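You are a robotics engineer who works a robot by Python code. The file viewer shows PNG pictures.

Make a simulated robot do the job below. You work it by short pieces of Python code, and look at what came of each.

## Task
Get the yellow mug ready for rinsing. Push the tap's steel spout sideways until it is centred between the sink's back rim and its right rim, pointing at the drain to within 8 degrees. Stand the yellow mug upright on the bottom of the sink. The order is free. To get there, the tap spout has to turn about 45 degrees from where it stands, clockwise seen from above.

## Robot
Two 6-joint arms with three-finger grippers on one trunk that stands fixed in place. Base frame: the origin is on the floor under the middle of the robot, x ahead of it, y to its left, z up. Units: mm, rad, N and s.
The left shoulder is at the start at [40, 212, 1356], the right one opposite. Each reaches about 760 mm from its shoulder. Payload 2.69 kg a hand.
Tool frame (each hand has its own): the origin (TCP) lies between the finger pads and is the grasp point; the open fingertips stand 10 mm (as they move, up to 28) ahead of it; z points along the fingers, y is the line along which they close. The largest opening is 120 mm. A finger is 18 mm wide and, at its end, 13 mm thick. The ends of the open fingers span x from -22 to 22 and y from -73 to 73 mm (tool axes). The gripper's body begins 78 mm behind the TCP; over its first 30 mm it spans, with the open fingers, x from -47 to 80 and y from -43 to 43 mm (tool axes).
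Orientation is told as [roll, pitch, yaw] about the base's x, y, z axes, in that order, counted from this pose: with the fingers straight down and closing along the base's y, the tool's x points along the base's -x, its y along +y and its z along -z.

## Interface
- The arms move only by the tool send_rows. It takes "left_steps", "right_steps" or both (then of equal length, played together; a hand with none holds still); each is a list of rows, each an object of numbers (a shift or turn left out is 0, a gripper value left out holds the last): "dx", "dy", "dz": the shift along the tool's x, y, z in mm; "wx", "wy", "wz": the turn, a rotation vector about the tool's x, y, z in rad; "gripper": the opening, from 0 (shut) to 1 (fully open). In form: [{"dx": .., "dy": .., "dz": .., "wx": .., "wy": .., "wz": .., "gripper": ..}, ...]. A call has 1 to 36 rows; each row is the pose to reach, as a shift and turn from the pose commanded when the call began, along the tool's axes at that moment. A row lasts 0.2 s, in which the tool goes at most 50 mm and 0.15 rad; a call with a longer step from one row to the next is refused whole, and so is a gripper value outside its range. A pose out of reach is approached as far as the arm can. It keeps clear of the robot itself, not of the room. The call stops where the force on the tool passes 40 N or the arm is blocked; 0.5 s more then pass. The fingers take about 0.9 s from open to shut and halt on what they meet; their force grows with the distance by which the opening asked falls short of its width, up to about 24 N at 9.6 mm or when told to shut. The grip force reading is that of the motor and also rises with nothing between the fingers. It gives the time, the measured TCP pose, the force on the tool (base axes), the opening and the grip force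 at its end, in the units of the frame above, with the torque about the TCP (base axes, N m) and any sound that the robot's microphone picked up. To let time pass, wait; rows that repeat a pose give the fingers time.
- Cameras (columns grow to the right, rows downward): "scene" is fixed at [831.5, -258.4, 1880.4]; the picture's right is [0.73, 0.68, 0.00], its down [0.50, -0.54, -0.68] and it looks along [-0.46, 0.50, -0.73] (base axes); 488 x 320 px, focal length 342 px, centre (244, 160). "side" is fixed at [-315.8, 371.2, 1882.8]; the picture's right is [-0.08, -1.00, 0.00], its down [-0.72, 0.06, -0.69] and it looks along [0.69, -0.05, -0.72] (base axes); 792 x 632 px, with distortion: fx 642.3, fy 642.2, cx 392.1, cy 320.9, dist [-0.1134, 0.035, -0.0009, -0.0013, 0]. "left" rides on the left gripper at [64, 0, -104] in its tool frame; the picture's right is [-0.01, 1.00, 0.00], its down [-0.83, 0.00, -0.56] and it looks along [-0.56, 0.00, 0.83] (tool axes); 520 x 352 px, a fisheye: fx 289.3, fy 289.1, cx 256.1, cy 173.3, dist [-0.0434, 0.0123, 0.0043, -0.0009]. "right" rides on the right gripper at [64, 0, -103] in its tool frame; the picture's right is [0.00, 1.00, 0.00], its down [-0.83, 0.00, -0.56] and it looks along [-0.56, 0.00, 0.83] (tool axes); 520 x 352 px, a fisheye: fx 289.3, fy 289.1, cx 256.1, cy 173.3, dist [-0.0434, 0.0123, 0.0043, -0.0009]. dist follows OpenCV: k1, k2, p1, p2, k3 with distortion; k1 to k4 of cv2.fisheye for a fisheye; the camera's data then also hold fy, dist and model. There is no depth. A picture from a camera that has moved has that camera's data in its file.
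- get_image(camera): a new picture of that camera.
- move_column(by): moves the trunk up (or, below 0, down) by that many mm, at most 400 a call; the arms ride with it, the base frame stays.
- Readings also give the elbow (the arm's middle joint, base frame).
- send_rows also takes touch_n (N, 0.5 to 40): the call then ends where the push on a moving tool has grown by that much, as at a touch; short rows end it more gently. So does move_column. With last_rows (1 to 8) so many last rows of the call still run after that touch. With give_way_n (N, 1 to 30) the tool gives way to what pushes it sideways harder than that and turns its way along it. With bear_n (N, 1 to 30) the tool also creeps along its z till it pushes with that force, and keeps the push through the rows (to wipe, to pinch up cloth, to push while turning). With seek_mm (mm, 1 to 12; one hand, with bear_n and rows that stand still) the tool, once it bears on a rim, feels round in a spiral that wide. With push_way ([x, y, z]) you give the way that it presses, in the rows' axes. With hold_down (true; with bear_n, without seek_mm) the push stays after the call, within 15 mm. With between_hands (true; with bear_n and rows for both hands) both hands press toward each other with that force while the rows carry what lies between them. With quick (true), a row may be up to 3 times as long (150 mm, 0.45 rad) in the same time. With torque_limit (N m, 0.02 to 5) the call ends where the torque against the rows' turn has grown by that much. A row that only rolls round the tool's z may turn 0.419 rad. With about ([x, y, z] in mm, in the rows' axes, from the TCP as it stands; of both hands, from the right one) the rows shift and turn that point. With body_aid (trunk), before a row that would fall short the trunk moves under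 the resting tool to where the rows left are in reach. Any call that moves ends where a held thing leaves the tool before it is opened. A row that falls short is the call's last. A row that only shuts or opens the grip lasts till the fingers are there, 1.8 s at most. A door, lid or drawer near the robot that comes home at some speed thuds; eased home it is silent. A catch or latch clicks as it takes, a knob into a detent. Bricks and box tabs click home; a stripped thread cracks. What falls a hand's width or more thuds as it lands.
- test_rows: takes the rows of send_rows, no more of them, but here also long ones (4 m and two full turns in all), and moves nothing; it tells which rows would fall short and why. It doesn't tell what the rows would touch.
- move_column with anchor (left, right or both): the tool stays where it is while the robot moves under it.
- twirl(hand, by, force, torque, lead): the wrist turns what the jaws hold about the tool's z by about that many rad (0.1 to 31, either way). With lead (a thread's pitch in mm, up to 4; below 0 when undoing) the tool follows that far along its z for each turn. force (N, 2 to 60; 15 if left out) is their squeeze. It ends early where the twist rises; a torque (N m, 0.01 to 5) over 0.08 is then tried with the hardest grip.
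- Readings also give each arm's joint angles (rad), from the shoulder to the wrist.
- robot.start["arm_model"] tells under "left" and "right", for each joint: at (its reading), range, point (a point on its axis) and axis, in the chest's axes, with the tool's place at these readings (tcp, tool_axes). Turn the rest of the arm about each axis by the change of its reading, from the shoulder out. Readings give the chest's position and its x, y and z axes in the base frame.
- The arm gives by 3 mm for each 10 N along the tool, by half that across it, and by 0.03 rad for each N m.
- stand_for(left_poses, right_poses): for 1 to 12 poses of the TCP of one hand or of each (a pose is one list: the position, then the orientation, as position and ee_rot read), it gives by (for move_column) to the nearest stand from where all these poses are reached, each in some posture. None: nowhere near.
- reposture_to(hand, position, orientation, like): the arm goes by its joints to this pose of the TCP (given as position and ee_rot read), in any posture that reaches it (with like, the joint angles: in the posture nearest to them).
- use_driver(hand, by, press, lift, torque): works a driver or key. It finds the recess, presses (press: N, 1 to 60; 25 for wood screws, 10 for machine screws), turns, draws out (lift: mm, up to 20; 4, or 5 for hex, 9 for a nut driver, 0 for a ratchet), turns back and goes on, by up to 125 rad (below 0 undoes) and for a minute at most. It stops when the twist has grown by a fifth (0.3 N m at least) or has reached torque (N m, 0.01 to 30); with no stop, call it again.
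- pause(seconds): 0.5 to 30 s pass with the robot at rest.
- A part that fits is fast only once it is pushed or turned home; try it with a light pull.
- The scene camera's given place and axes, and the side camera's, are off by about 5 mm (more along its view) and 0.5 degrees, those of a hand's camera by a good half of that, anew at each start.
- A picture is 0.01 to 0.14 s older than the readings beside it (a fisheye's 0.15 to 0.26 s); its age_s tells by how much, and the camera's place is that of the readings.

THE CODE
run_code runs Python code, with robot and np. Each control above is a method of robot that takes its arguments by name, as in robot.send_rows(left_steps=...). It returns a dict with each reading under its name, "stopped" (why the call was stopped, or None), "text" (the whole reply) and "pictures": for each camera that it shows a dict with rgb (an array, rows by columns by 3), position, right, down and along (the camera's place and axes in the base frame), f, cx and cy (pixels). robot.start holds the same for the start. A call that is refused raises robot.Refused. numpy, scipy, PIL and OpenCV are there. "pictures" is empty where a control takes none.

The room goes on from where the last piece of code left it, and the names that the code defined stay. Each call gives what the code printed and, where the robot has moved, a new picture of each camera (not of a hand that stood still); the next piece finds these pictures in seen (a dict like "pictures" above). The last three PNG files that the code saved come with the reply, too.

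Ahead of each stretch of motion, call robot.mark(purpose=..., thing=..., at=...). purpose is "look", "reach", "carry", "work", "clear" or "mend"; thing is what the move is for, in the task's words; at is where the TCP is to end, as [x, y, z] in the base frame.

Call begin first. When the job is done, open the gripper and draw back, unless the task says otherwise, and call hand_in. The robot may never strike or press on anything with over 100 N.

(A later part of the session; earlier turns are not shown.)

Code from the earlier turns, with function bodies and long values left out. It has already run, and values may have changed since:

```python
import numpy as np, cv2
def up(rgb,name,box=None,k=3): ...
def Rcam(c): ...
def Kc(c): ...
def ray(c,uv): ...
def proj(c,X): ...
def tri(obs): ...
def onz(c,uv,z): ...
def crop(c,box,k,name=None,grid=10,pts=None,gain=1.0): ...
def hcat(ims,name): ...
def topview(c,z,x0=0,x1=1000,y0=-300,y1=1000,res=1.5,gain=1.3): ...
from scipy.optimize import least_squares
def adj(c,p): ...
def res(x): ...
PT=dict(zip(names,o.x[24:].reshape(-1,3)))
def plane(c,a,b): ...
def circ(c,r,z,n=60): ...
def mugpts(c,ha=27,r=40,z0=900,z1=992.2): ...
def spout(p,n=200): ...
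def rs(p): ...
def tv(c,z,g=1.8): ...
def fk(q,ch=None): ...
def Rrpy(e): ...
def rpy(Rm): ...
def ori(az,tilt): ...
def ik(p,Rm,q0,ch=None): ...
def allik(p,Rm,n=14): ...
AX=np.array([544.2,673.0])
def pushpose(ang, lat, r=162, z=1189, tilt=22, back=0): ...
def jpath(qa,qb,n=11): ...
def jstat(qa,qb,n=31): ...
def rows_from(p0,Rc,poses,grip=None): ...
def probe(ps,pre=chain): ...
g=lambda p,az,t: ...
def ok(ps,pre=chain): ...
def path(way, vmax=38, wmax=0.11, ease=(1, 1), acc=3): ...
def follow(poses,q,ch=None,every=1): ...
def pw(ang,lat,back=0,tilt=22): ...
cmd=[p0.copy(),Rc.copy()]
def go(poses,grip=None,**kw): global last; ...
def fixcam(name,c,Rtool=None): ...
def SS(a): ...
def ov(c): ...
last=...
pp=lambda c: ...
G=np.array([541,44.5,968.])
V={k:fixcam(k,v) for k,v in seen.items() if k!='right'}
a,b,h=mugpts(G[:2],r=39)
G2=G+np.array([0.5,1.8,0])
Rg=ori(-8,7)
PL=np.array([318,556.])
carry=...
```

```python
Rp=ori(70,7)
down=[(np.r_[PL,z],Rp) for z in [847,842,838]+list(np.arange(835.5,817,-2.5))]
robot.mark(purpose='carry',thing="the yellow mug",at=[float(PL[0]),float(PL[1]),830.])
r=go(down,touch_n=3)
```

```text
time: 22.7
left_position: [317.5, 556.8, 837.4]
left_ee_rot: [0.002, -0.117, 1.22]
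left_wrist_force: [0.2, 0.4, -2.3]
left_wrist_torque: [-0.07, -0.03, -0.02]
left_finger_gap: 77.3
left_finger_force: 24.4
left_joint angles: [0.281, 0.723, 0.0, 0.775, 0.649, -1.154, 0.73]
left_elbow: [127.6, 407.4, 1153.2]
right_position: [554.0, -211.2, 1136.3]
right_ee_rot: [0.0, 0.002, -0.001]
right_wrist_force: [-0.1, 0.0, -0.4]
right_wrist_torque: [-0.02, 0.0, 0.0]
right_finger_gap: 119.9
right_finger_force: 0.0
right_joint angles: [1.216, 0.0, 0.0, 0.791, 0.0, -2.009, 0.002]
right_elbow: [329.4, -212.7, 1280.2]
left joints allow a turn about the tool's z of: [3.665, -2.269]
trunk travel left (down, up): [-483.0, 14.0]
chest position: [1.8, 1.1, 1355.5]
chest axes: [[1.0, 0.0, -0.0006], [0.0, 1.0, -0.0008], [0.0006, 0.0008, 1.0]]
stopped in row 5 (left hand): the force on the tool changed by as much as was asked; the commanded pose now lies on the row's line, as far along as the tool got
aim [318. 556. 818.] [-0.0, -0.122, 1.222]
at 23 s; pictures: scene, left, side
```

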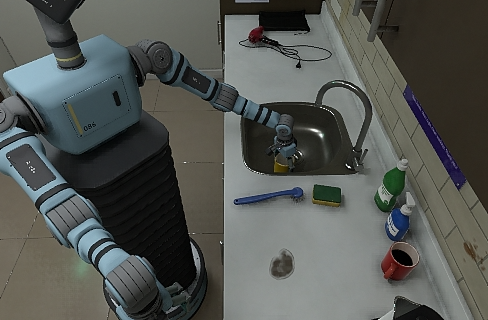

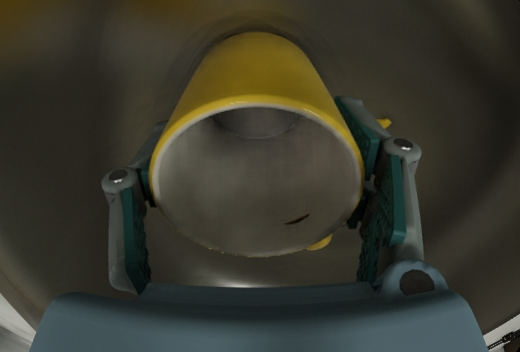

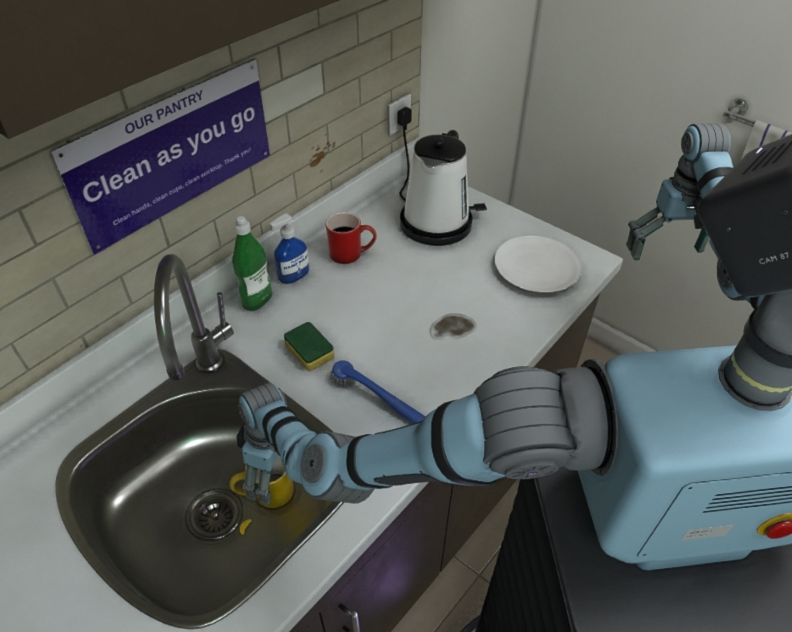

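```python
robot.mark(purpose='carry',thing="the yellow mug",at=[float(v) for v in cmd[0]+[0,0,-1.5]])
ps=(cmd[0]+[0,0,-1.5],cmd[1])
r=go([ps]*3)
fz=r.get('left_mean force',r['left_wrist_force'])[2]
print('fz',fz,r['left_wrist_force'])
if max(fz,r['left_wrist_force'][2])>-1.0:
    robot.mark(purpose='clear',thing="the yellow mug",at=[float(v) for v in cmd[0]])
    r=go([(cmd[0].copy(),cmd[1])]*3,[0.68,0.78,0.87])
```

```text
time: 23.4
left_position: [317.3, 556.5, 837.4]
left_ee_rot: [0.0, -0.12, 1.221]
left_wrist_force: [-0.9, -0.3, 0.4]
left_mean force: [-0.8, 0.36, 0.05]
left_wrist_torque: [-0.1, -0.08, -0.06]
left_finger_gap: 77.3
left_finger_force: 23.8
left_joint angles: [0.286, 0.721, 0.0, 0.766, 0.648, -1.15, 0.726]
left_elbow: [129.7, 405.5, 1154.3]
right_position: [551.7, -212.7, 1136.6]
right_ee_rot: [0.0, 0.002, 0.0]
right_wrist_force: [-0.4, 0.6, 0.7]
right_mean force: [0.13, -0.1, -0.34]
right_wrist_torque: [0.02, 0.02, 0.0]
right_finger_gap: 119.9
right_finger_force: 0.0
right_joint angles: [1.216, 0.0, 0.0, 0.791, 0.0, -2.007, 0.002]
right_elbow: [329.4, -212.7, 1280.2]
left joints allow a turn about the tool's z of: [3.665, -2.269]
trunk travel left (down, up): [-483.0, 14.0]
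chest position: [1.5, 0.6, 1356.8]
chest axes: [[1.0, 0.0, 0.0], [0.0, 1.0, 0.0], [0.0, 0.0, 1.0]]
aim [317.5 556.8 835.9] [0.002, -0.117, 1.22]
fz 0.05 [-0.9, -0.3, 0.4]
time: 24.8
left_position: [319.4, 557.2, 835.6]
left_ee_rot: [-0.002, -0.118, 1.221]
left_wrist_force: [0.0, 0.5, -0.5]
left_mean force: [-0.31, 0.2, 0.13]
left_wrist_torque: [-0.01, -0.01, 0.0]
left_finger_gap: 104.6
left_finger_force: 0.1
left_joint angles: [0.293, 0.717, 0.0, 0.752, 0.649, -1.145, 0.716]
left_elbow: [131.5, 405.7, 1152.6]
right_position: [551.8, -212.5, 1136.6]
right_ee_rot: [0.0, 0.002, 0.0]
right_wrist_force: [0.6, 0.4, -0.1]
right_mean force: [-0.18, 0.1, -0.07]
right_wrist_torque: [-0.01, 0.0, 0.02]
right_finger_gap: 119.9
right_finger_force: 0.2
right_joint angles: [1.216, 0.0, 0.0, 0.791, 0.0, -2.007, 0.002]
right_elbow: [329.4, -212.7, 1280.2]
left joints allow a turn about the tool's z of: [3.665, -2.269]
trunk travel left (down, up): [-483.0, 14.0]
chest position: [1.7, 0.9, 1356.8]
chest axes: [[1.0, -0.0001, -0.0002], [0.0001, 1.0, -0.0002], [0.0002, 0.0002, 1.0]]
aim [317.5 556.8 835.9] [0.002, -0.117, 1.22]
at 25 s; pictures: scene, left, side
```

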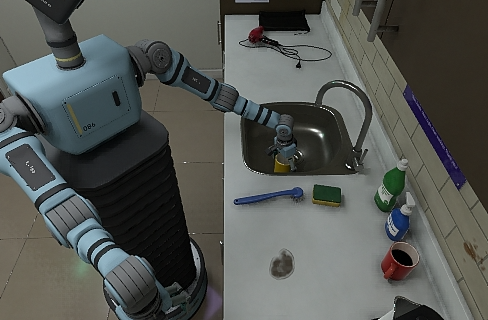

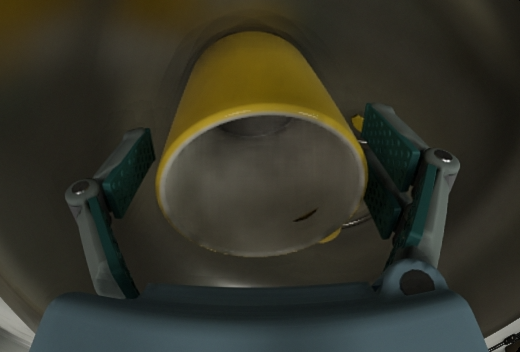

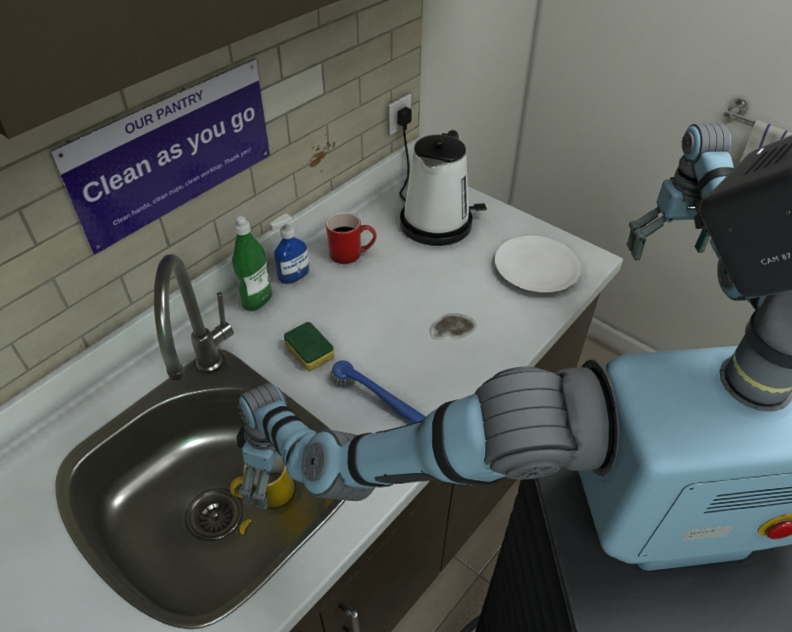

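```python
out=path([(cmd[0],70,6.7),((317,555,890),70,7),((326,535,965),68,9),((372,450,1030),55,16)],vmax=36,acc=2)
follow(out,np.array(last['left_joint angles']))
t=robot.test_rows(left_steps=rows_from(cmd[0],cmd[1],out))['text']; print(t)
assert t.startswith('every')
robot.mark(purpose='clear',thing="the yellow mug",at=[float(v) for v in out[-1][0]])
r=go(out,[0.87 if p[2]<900 else 1.0 for p,_ in out])
```

```text
0 [317. 557. 844.] [ 0.27  0.73  0.8   0.66 -1.17  0.74] 0.0 elb [ 125.  408. 1155.]
1 [317. 556. 867.] [ 0.2   0.79  0.96  0.7  -1.25  0.82] 0.0 elb [ 109.  419. 1160.]
2 [317. 554. 899.] [ 0.14  0.86  1.13  0.76 -1.34  0.91] 0.0 elb [  94.  433. 1172.]
3 [320. 548. 930.] [ 0.09  0.92  1.29  0.81 -1.41  1.  ] 0.0 elb [  84.  446. 1184.]
4 [325. 538. 959.] [ 0.06  0.98  1.42  0.84 -1.48  1.08] 0.0 elb [  78.  455. 1197.]
5 [333. 522. 985.] [ 0.06  1.01  1.55  0.84 -1.55  1.14] 0.0 elb [  78.  459. 1203.]
6 [ 344.  500. 1005.] [ 0.1   0.98  1.67  0.8  -1.64  1.16] 0.0 elb [  84.  456. 1199.]
7 [ 358.  476. 1020.] [ 0.15  0.92  1.76  0.72 -1.74  1.14] 0.0 elb [  95.  444. 1186.]
8 [ 368.  457. 1028.] [ 0.2   0.85  1.82  0.64 -1.81  1.1 ] 0.0 elb [ 106.  431. 1173.]
9 [ 372.  450. 1030.] [ 0.21  0.82  1.83  0.62 -1.84  1.08] 0.0 elb [ 110.  426. 1168.]
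every row is in reach
time: 27.5
left_position: [370.6, 449.1, 1028.5]
left_ee_rot: [-0.003, -0.291, 0.965]
left_wrist_force: [1.0, -1.3, -0.6]
left_wrist_torque: [-0.01, -0.02, -0.03]
left_finger_gap: 120.1
left_finger_force: 0.1
left_joint angles: [0.204, 0.82, 0.0, 1.848, 0.609, -1.834, 1.094]
left_elbow: [107.8, 425.9, 1167.6]
right_position: [551.9, -212.6, 1136.4]
right_ee_rot: [0.0, 0.002, 0.0]
right_wrist_force: [0.7, -0.4, 0.3]
right_wrist_torque: [0.01, -0.02, 0.0]
right_finger_gap: 119.9
right_finger_force: 0.1
right_joint angles: [1.216, 0.0, 0.0, 0.791, 0.0, -2.009, 0.002]
right_elbow: [329.4, -212.7, 1280.2]
left joints allow a turn about the tool's z of: [4.014, -1.92]
trunk travel left (down, up): [-483.0, 14.0]
chest position: [1.8, 0.6, 1356.8]
chest axes: [[1.0, 0.0, -0.0003], [0.0, 1.0, 0.0], [0.0003, 0.0, 1.0]]
aim [ 372.  450. 1030.] [0.0, -0.279, 0.96]
at 28 s; pictures: scene, left, side
```

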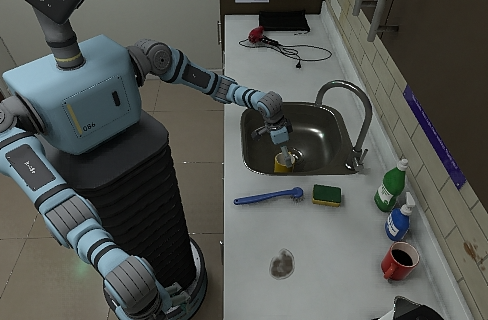

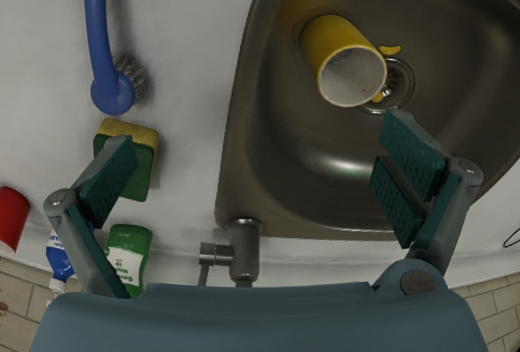

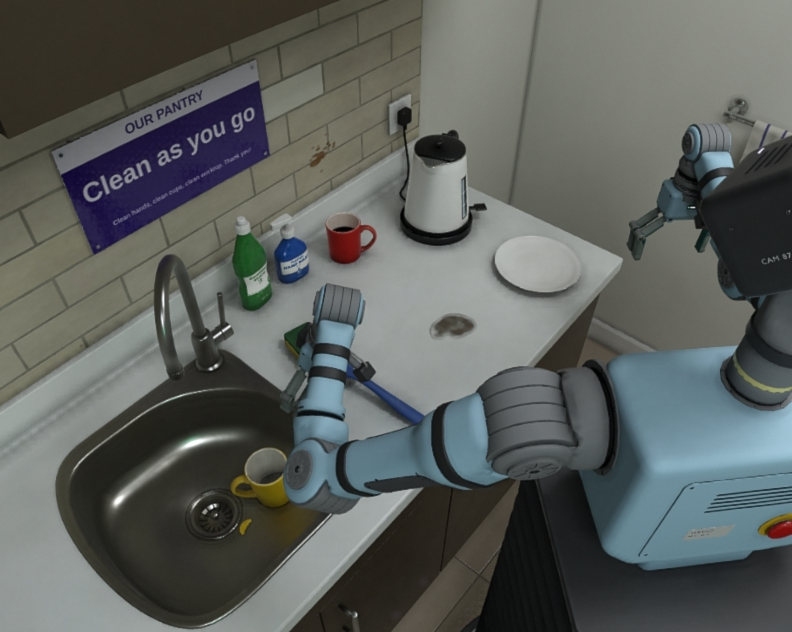

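```python
V={k:fixcam(k,v) for k,v in seen.items() if k!='right'}
rim,e=tri([(V['side'],(266,466)),(V['left'],(352,76))]); print('rim',rim,e)
nz,e=tri([(V['side'],(175.5,374.5)),(V['scene'],(317.6,104.3))]); print('nozzle',nz,e)
ang=lambda p: np.degrees(np.arctan2(p[1]-AX[1],p[0]-AX[0]))%360
print('spout',ang(nz),'drain',ang(PT['drain']))
a,b=circ(rim,39,rim[2]),circ(rim,37,rim[2]-92)
pp=lambda c:[('red',proj(c,a)),('cyan',proj(c,b))]
hcat([crop(V['side'],(140,240,310,550),3,grid=20,gain=1.5,pts=pp(V['side'])+[('red',proj(V['side'],SS(182)))]),crop(V['left'],(280,0,430,130),6,gain=1.5,pts=pp(V['left'])),crop(V['scene'],(260,70,385,185),4,gain=1.5,grid=20,pts=[('red',proj(V['scene'],SS(182)))])],'a.png')
```

```text
rim [322.17 554.27 855.3 ] [2.8, 2.8]
nozzle [ 354.93  666.34 1089.53] [0.6, 0.6]
spout 182.01658592493908 drain 182.25380879014457
at 28 s; pictures: a.png
```

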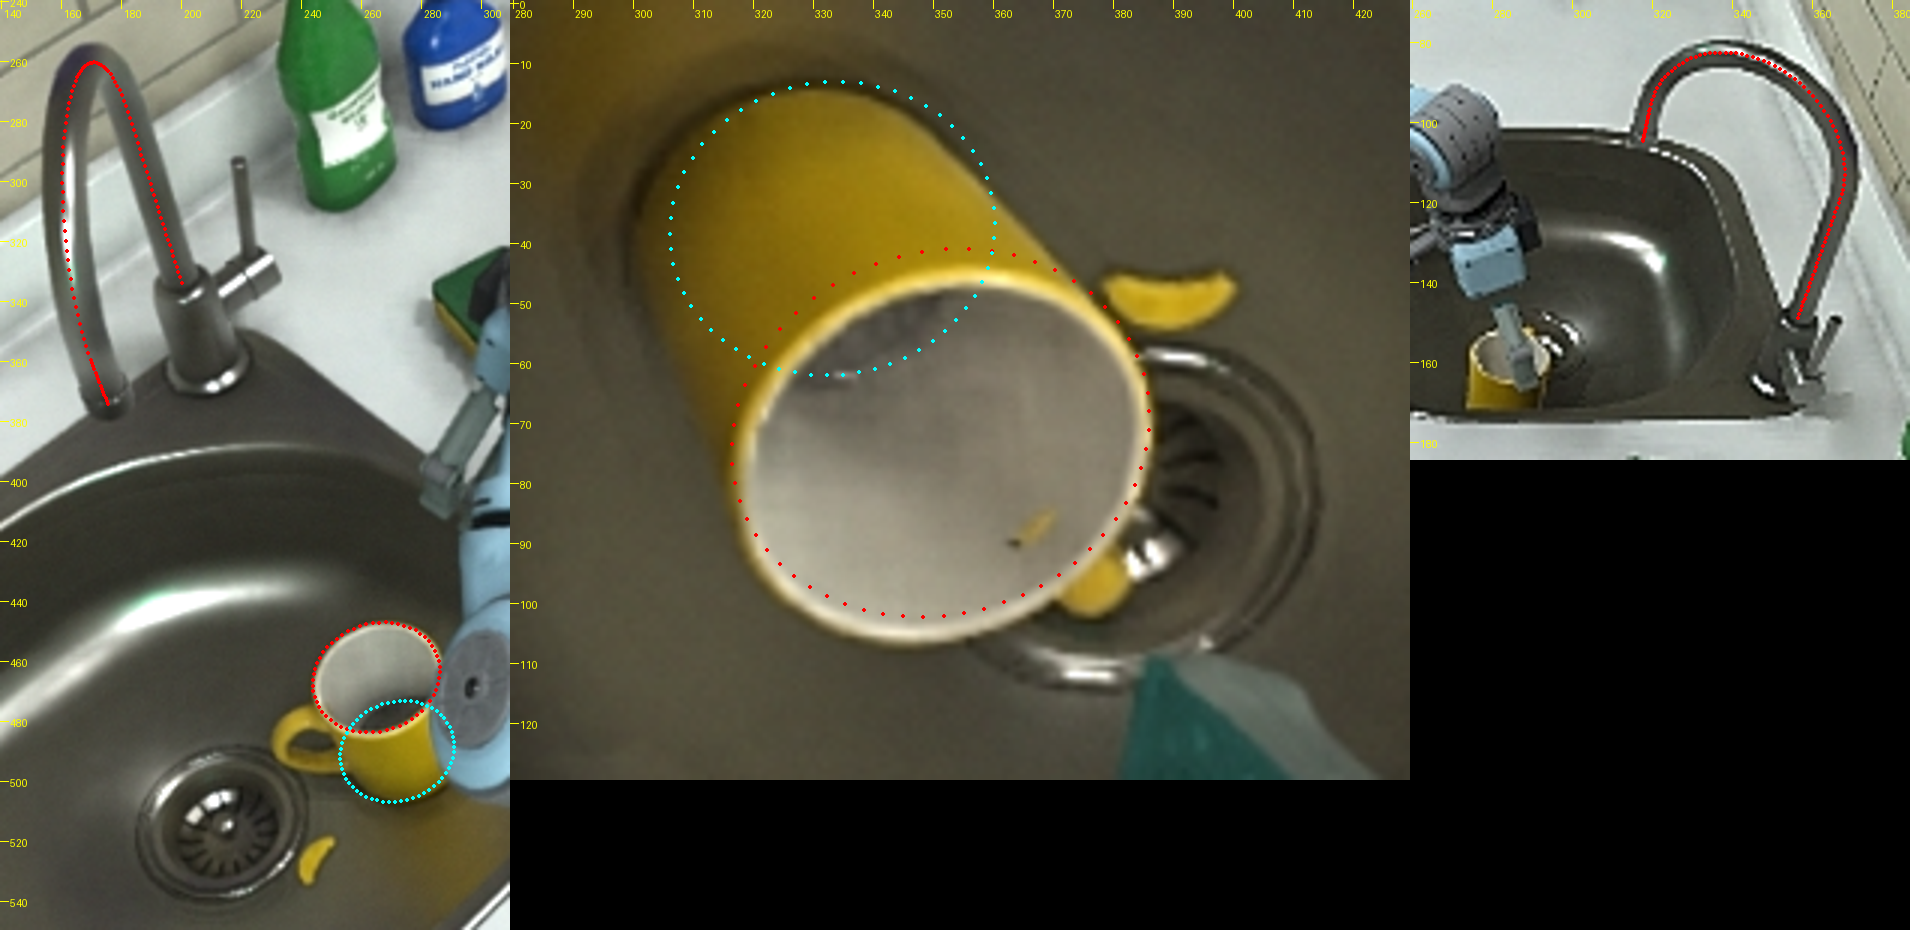

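```python
c=V['left']
rimpx=[(316.7,82),(320.5,65.5),(330,54.5),(343,47),(357,44.5),(371,48),(382,57.5),(386.3,72),(383,86),(373,97.5),(360,104.5),(345,106.7),(331,103),(320.5,94)]
side1=[(301,44),(308,61),(314,76)]; side2=[(350,23),(360,33),(370,44)]
def fitres(x):
    cx,cy,cz,tx,ty=x; n=np.array([tx,ty,1.]);n/=np.linalg.norm(n); e1=np.cross([0,1,0],n);e1/=np.linalg.norm(e1);e2=np.cross(n,e1)
    t=np.linspace(0,2*np.pi,3000); Rg_=np.array([cx,cy,cz])+39*(np.outer(np.cos(t),e1)+np.outer(np.sin(t),e2))
    r=[]
    for cam,pts in((c,rimpx),(V['side'],[(243.7,468),(265,446.5),(262,484),(250,453),(281,452)])):
        uv=proj(cam,Rg_); m=uv.mean(0)
        for q in pts:
            i=np.argmin(np.linalg.norm(uv-q,axis=1)); tt=uv[(i+3)%3000]-uv[i-3];tt/=np.linalg.norm(tt);e=uv[i]-q; r.append((tt[0]*e[1]-tt[1]*e[0])*(1 if cam is c else .4))
    for q in side1+side2:
        o,d=ray(c,q); w=np.cross(d,n);w/=np.linalg.norm(w); r.append(abs(w@(np.array([cx,cy,cz])-o))-39)
    return r
o=least_squares(fitres,[318,556,858,0.001,0.001],diff_step=None,x_scale=[1,1,1,.01,.01]); print(o.x,np.round(o.fun,1))
print('lean',np.degrees(np.hypot(*o.x[3:])),'towards',np.degrees(np.arctan2(o.x[4],o.x[3])),'drain lies towards',np.degrees(np.arctan2(662.6-556,279.5-318)))
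```

```text
[323.81 557.44 857.89  -0.05  -0.02] [-0.6 -0.1  0.5  0.4 -0.1 -0.3 -0.5 -0.3 -0.3  0.3  0.4  0.1 -0.2 -0.9
  0.7  0.6 -0.5  0.8 -0.1 -0.3 -0.2 -0.1 -0.6 -0.   0. ]
lean 2.848894182207651 towards -162.23816980764656 drain lies towards 109.85785588424568
at 28 s; pictures: none, as the robot has not moved
```

Request:
hand_in()

```text
Handed in.
```

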